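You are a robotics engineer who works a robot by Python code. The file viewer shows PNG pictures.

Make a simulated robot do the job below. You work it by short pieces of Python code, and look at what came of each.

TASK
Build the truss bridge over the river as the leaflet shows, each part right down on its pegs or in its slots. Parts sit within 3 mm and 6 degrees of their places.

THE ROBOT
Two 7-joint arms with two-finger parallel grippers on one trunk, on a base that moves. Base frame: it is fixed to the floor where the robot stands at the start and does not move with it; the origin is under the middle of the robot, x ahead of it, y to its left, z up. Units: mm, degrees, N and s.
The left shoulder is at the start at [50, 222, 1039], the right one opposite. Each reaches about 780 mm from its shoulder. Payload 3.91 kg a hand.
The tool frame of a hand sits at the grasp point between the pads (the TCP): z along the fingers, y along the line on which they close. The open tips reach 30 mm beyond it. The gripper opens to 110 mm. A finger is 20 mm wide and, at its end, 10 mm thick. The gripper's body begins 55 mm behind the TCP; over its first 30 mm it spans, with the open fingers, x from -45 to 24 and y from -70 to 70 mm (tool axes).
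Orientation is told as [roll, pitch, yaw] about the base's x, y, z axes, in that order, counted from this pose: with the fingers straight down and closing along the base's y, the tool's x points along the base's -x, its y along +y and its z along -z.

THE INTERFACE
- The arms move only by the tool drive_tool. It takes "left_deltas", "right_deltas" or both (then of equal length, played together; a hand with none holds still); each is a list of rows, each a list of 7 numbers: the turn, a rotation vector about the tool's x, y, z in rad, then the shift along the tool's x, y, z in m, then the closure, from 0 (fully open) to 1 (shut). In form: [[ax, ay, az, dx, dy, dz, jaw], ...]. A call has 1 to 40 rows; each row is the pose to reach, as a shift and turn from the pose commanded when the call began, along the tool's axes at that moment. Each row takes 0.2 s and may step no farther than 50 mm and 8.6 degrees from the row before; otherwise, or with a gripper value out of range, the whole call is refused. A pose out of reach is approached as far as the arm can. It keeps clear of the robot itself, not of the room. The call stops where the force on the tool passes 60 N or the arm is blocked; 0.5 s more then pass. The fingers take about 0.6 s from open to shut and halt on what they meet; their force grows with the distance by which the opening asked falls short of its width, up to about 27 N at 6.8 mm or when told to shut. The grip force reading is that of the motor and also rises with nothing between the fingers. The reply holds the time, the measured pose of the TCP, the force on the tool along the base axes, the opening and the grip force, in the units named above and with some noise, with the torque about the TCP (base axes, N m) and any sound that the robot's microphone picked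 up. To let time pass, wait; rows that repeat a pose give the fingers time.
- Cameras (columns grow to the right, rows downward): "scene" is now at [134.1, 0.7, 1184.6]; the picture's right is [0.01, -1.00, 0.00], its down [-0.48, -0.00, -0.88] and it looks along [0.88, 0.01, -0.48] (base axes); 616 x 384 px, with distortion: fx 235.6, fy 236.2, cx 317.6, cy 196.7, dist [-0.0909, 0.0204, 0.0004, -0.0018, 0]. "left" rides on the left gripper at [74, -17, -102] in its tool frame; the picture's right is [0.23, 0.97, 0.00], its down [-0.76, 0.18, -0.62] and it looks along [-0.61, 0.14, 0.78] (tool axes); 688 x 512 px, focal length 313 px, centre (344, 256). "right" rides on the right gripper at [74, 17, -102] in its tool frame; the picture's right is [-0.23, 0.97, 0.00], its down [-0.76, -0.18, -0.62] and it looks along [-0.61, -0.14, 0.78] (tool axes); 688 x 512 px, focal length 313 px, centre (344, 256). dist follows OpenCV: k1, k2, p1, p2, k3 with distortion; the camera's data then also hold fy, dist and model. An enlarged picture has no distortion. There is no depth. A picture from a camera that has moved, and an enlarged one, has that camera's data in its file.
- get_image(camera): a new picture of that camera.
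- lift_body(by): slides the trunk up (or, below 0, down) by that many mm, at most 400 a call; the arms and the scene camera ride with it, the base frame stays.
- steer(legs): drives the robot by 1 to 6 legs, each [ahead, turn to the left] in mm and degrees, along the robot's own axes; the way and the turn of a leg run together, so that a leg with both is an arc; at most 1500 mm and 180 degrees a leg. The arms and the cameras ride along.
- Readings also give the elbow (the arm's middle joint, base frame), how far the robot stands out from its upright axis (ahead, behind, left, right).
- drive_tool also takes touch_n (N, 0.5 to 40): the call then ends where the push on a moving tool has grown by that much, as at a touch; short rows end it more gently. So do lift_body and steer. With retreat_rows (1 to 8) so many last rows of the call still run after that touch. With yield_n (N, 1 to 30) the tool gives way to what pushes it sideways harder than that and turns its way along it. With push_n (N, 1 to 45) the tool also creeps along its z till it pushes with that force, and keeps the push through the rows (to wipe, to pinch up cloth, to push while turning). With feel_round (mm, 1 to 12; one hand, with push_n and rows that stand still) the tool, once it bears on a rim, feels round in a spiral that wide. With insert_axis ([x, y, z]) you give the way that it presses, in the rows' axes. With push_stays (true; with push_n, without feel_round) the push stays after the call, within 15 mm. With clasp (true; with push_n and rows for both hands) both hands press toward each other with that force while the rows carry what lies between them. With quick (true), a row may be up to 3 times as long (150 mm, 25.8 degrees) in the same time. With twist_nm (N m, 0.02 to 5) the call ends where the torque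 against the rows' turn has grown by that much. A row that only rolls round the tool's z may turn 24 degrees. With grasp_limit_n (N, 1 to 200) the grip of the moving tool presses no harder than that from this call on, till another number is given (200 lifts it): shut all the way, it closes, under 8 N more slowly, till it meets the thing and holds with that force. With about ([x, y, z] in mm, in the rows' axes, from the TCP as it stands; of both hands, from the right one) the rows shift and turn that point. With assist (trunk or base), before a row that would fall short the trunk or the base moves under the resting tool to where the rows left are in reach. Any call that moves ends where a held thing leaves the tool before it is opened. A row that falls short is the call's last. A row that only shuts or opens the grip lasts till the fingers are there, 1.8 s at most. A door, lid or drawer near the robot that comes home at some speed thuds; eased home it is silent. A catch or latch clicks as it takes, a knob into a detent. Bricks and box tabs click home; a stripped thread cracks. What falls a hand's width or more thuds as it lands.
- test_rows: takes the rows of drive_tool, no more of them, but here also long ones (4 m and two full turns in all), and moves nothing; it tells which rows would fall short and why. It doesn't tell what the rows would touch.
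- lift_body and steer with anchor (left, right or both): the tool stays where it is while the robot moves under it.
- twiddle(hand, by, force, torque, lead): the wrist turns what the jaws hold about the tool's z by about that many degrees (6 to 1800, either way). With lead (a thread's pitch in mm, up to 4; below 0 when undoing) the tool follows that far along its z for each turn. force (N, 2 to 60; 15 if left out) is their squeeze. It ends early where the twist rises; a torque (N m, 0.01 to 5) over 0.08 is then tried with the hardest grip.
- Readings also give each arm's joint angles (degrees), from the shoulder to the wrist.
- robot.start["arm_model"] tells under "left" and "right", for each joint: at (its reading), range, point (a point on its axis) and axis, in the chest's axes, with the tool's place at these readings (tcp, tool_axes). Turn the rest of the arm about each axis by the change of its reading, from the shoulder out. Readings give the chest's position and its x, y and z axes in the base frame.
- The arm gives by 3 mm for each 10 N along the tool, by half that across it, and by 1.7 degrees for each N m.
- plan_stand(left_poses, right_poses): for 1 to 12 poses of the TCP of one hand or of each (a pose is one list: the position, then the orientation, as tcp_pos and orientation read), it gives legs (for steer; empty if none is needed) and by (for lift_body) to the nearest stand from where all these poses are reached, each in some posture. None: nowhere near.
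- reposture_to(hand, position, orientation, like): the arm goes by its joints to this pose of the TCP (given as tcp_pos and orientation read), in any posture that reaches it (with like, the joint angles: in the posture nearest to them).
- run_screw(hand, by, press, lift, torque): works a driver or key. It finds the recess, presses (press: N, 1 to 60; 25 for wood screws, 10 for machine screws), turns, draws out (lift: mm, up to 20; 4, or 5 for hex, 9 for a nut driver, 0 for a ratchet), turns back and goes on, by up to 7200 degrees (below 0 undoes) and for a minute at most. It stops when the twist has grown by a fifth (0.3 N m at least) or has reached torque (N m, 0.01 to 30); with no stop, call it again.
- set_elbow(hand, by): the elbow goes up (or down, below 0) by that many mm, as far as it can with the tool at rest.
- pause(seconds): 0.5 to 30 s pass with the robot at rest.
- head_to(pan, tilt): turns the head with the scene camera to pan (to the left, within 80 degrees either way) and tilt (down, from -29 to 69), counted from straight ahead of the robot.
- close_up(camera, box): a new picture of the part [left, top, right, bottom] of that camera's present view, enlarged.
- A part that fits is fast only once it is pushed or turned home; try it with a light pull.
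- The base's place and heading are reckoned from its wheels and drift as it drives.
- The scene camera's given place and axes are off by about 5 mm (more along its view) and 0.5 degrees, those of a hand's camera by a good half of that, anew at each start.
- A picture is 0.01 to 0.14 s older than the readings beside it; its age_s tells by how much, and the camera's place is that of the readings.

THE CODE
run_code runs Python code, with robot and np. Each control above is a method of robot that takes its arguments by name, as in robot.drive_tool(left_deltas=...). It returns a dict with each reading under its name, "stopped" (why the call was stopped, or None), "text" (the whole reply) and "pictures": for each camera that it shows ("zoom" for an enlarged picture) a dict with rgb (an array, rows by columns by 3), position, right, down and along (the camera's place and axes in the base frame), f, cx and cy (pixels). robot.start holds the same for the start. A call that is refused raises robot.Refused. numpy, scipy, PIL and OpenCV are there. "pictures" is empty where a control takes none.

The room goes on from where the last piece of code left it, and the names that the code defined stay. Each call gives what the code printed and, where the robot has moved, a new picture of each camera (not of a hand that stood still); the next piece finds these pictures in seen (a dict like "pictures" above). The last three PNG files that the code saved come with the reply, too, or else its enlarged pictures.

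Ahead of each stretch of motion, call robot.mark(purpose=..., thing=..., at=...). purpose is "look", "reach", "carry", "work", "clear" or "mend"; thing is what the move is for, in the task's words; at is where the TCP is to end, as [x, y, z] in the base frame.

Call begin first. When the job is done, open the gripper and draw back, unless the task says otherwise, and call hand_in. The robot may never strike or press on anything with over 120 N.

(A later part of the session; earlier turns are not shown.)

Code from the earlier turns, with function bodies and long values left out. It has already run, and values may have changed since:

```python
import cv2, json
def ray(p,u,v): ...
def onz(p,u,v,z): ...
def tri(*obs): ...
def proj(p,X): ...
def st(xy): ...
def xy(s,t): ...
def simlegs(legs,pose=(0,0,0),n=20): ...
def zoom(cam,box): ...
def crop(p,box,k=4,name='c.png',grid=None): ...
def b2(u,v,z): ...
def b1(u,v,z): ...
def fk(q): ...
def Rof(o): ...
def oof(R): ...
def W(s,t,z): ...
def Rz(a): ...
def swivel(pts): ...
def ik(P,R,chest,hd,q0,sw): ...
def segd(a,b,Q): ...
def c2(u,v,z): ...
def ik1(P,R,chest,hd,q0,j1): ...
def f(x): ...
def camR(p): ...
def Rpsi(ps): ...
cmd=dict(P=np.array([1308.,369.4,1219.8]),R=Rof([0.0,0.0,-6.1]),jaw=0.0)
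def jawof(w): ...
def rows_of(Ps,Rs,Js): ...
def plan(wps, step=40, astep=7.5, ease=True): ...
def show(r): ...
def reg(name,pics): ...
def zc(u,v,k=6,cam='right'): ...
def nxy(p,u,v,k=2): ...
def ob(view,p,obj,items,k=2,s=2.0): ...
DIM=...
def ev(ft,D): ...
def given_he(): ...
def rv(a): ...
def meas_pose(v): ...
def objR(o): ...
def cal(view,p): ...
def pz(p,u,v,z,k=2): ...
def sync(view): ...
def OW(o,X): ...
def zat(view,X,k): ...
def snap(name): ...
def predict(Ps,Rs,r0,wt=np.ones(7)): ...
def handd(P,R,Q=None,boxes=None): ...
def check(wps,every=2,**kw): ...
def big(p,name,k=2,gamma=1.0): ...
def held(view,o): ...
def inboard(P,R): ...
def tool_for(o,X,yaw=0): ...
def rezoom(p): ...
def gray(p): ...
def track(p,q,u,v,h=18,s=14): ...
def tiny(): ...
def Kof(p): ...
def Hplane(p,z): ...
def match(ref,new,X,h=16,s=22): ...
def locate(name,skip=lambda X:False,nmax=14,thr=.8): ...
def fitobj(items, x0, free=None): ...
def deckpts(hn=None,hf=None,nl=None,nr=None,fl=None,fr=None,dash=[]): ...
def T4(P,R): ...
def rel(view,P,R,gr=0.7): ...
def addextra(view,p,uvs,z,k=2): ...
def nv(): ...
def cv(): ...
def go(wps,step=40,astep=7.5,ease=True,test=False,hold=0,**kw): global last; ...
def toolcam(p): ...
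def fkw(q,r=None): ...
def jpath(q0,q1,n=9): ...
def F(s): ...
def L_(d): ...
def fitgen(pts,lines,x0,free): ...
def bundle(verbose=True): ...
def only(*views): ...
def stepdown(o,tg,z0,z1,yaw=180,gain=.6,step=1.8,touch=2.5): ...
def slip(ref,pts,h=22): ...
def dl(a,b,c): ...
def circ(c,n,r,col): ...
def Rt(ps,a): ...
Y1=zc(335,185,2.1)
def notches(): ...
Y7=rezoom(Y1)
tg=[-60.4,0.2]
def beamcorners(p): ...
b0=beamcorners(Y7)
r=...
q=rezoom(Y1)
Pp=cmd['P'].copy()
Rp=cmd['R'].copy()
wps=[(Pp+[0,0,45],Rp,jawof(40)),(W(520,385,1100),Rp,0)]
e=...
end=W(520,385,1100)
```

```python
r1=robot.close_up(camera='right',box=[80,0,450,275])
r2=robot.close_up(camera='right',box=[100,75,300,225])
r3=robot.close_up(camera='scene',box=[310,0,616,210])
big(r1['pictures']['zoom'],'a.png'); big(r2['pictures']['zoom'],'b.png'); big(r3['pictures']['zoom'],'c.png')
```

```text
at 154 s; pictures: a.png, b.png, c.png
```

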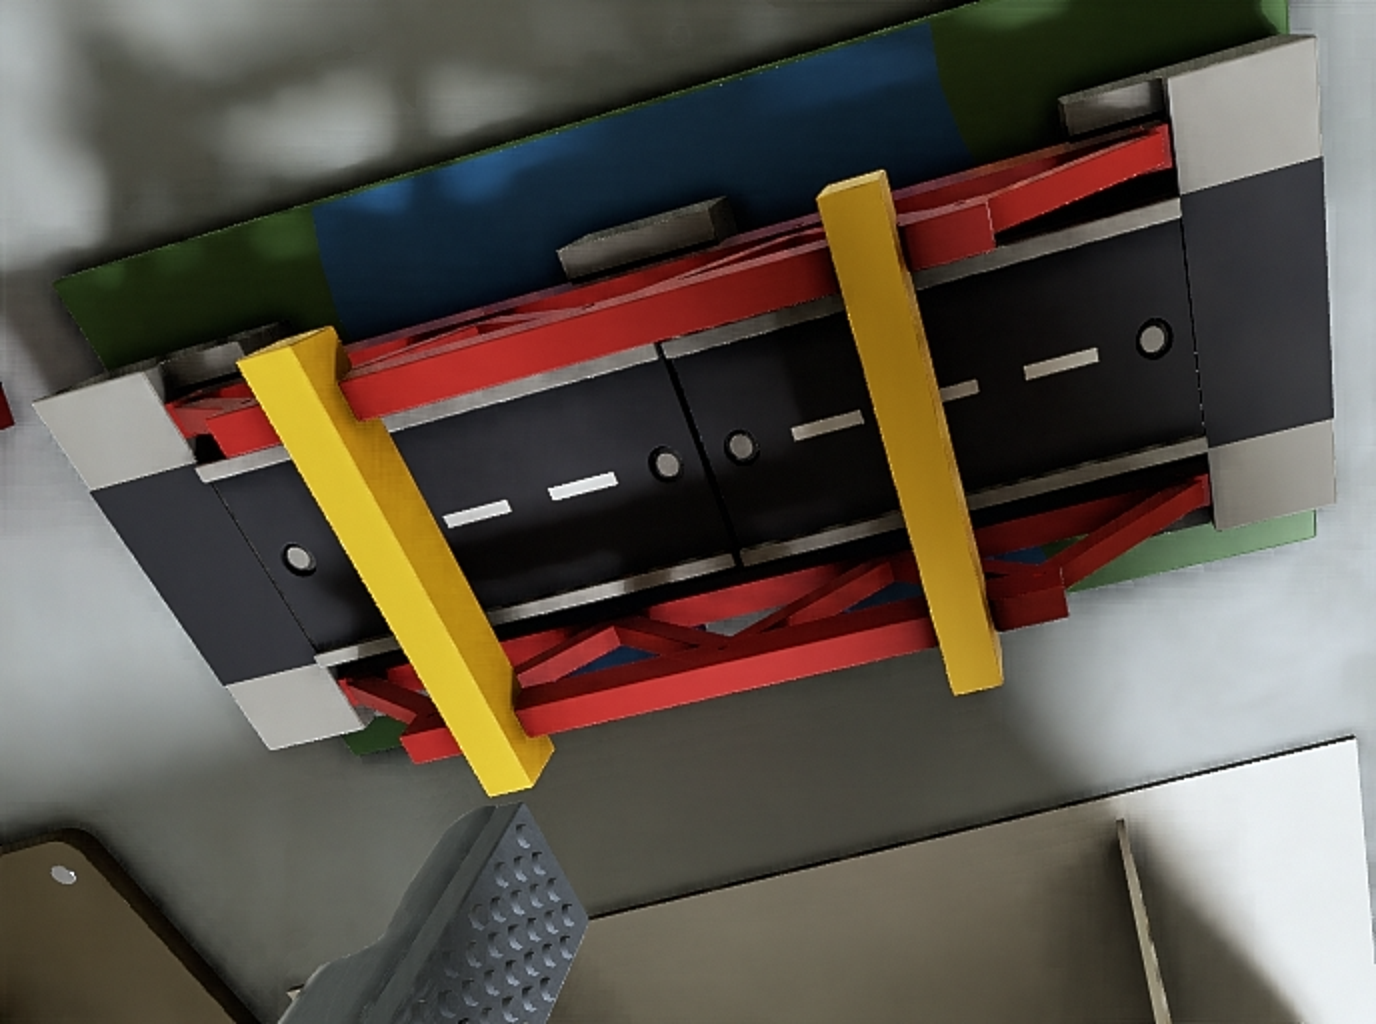

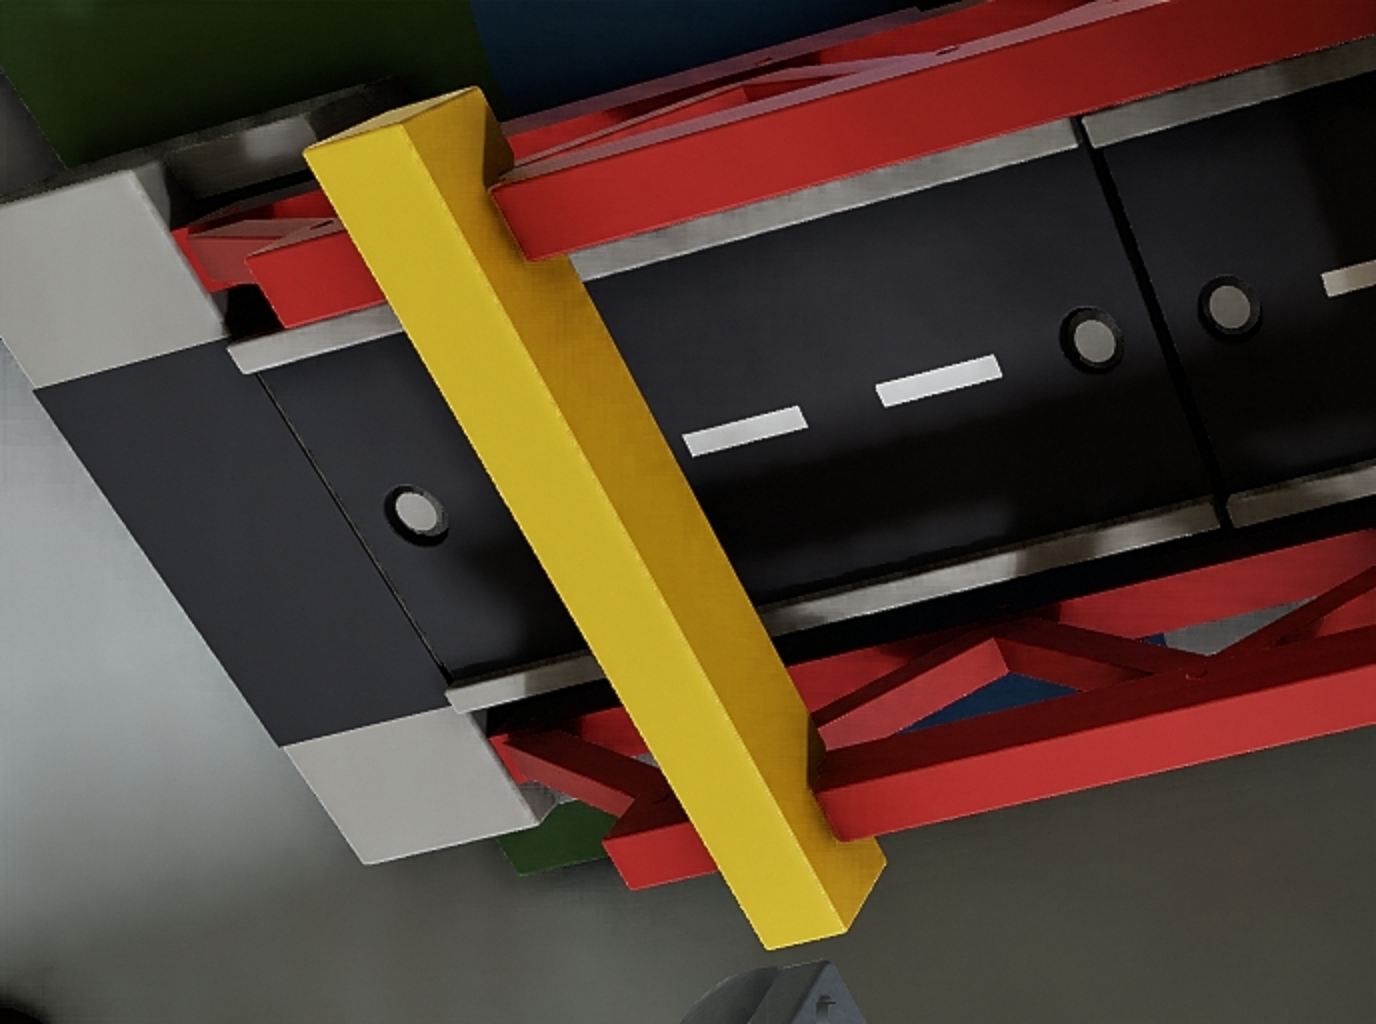

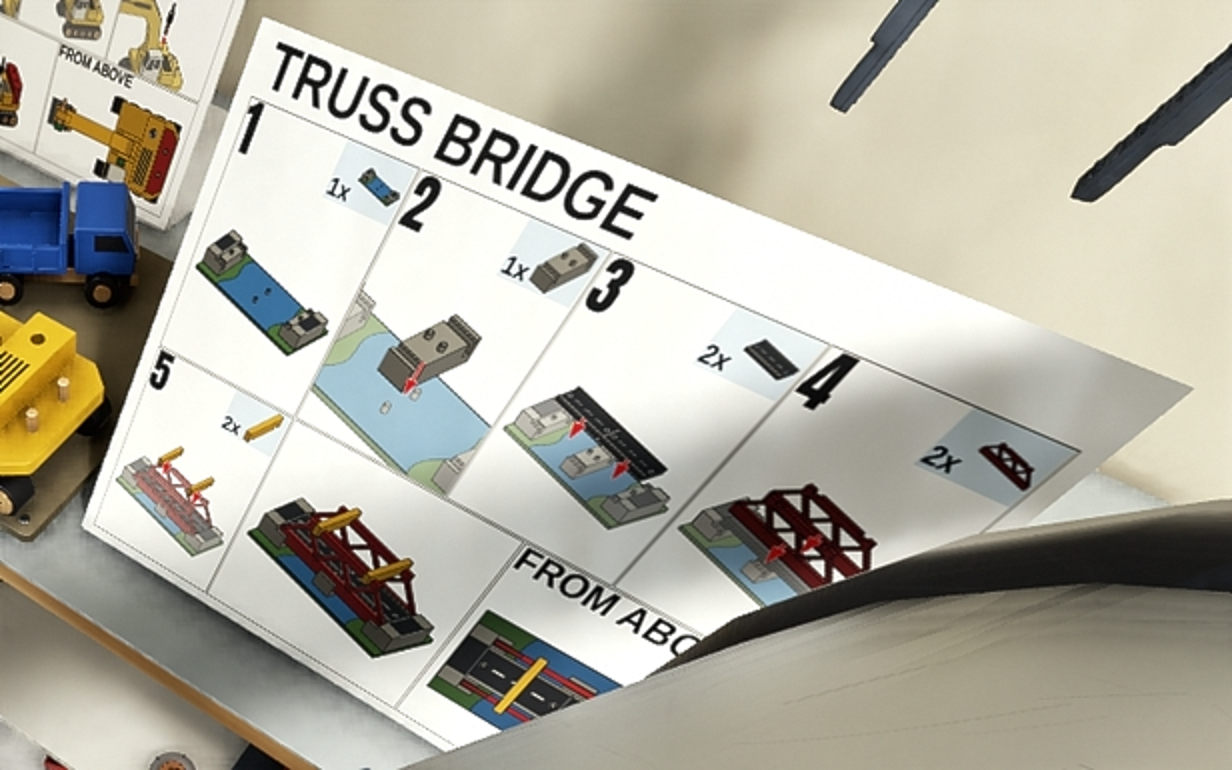

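```python
snap(nv()); v=cv()
locate(v)
print({k:round(float(x),1) for k,x in dict(DIM).items()})
z=cal(v,r1['pictures']['zoom'])
print(z['rgb'].shape)
# top-face corners of both beams in a.png (2x)
near=np.array([[237,362],[290,347],[531,787],[489,797]])/2-.25
far=np.array([[818,197],[880,180],[1000,686],[954,695]])/2-.25
from scipy.optimize import least_squares
sg=np.sign(proj(z,OW('board',[0,-50,90]))[0][1]-proj(z,OW('board',[0,50,90]))[0][1])
def model(x,L,w):
    X,Y,Z,a=x; c,s=np.cos(np.radians(a)),np.sin(np.radians(a))
    pts=[(-w/2,sg*L/2),(w/2,sg*L/2),(w/2,-sg*L/2),(-w/2,-sg*L/2)]
    return np.array([proj(z,OW('board',[X+c*p-s*q,Y+s*p+c*q,Z]))[0] for p,q in pts])
for L in (100,102,104,106,108,110,112):
    out=[]
    for uv,X0 in ((near,-60),(far,60)):
        s=least_squares(lambda x:(model(x[:4],L,x[4])-uv).ravel(),[X0,0,100,0,10])
        out.append((s.x.round(1),np.abs(s.fun).max().round(1)))
    print(L,out)
```

```text
locate v62 [ 0.07 -0.52  0.24 -0.01  0.01 -0.05] res px [ 4.7 12.2  0.4  0.2  0.   0.4  0.2  0.3  0.2]
{'L': 159.6, 'Wd': 71.7, 'xo': 158.0, 'xi': 126.1, 'wr': 28.0, 'wa': 49.9, 'xl': 104.3, 'H1': 27.9, 'H2': 36.2, 'xp': 116.1, 'Hp': 35.2, 'yp': 24.0, 'hp': 10.1, 'pw': 18.9, 'pp': 10.0, 'ps': 32.1, 'fo': 0.9, 'H0': 12.5, 'ys1': 33.3, 'ys2': 42.3, 'dz': 7.5, 'dr': 11.5, 'dl': 62.2, 'dw': 27.9, 'd1': 9.0, 'd2': 21.1, 'd3': 39.0, 'px': -0.5, 'py': 0.1, 'tl': 124.9, 'tw': 3.9, 'tb': 23.1, 'tz0': 61.3, 'tz': 74.8, 'te': 83.7, 'no': 67.4, 'ni': 52.2, 'bl': 50.8, 'bw': 5.9, 'bz': 19.6, 'bo': 42.7, 'bi': 33.4, 'bn': 6.0, 'nf': 66.3, 'nz': 68.7, 'ra': 90.2, 'rb': -78.1, 'ry': 70.7, 'px2': -0.1, 'py2': 0.6, 'px3': -0.5, 'py3': 0.3}
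(512, 688, 3)
100 [(array([ 57.3,  -0.8, 100.5,   0.1, -11.4]), np.float64(0.2)), (array([-60.5,  -0.8, 100.8,  -0.1, -11.3]), np.float64(0.4))]
102 [(array([ 60.2,   0.5,  95.5,   0.1, -11.6]), np.float64(0.2)), (array([-60. ,   0.6,  95.9,  -0.1, -11.5]), np.float64(0.4))]
104 [(array([ 63.1,   1.8,  90.5,   0.1, -11.9]), np.float64(0.2)), (array([-59.4,   1.9,  90.9,  -0.1, -11.7]), np.float64(0.4))]
106 [(array([ 66. ,   3.2,  85.6,   0.1, -12.1]), np.float64(0.2)), (array([-58.9,   3.3,  86. ,  -0.1, -12. ]), np.float64(0.4))]
108 [(array([ 68.9,   4.5,  80.6,   0.1, -12.3]), np.float64(0.2)), (array([-58.3,   4.6,  81. ,  -0.1, -12.2]), np.float64(0.4))]
110 [(array([ 71.8,   5.8,  75.6,   0.1, -12.6]), np.float64(0.2)), (array([-57.8,   5.9,  76. ,  -0.1, -12.4]), np.float64(0.4))]
112 [(array([ 74.7,   7.2,  70.6,   0.1, -12.8]), np.float64(0.2)), (array([-57.3,   7.3,  71.1,  -0.1, -12.7]), np.float64(0.4))]
at 154 s; pictures: 608_zoom.png, 609_zoom.png, 610_zoom.png
```

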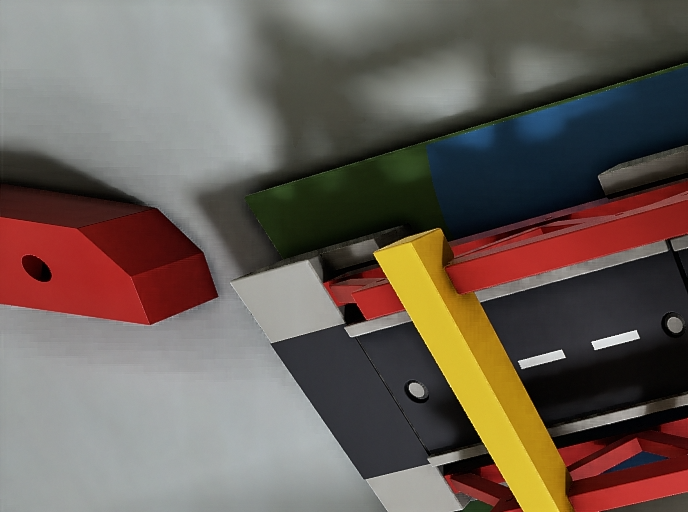

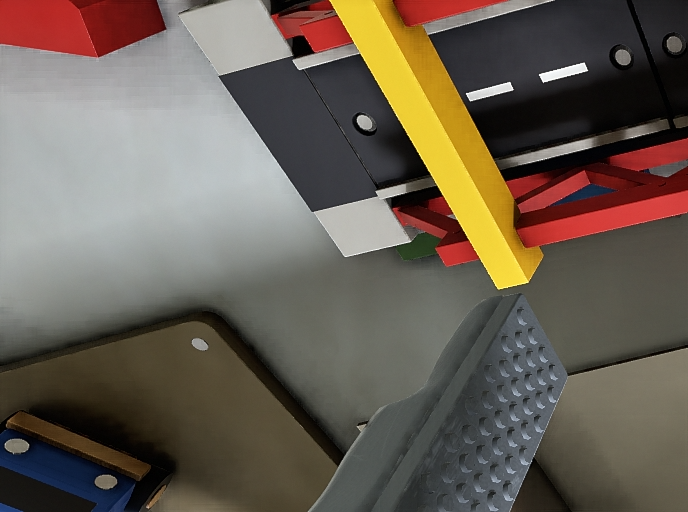

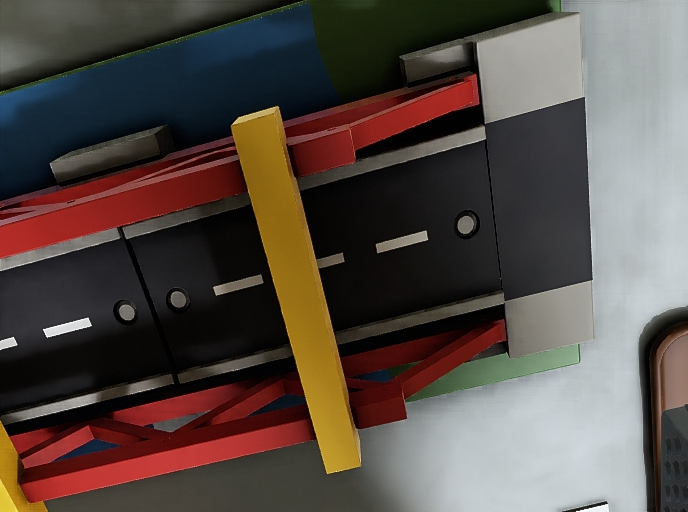

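Request:
hand_in()

```text
Handed in.
```

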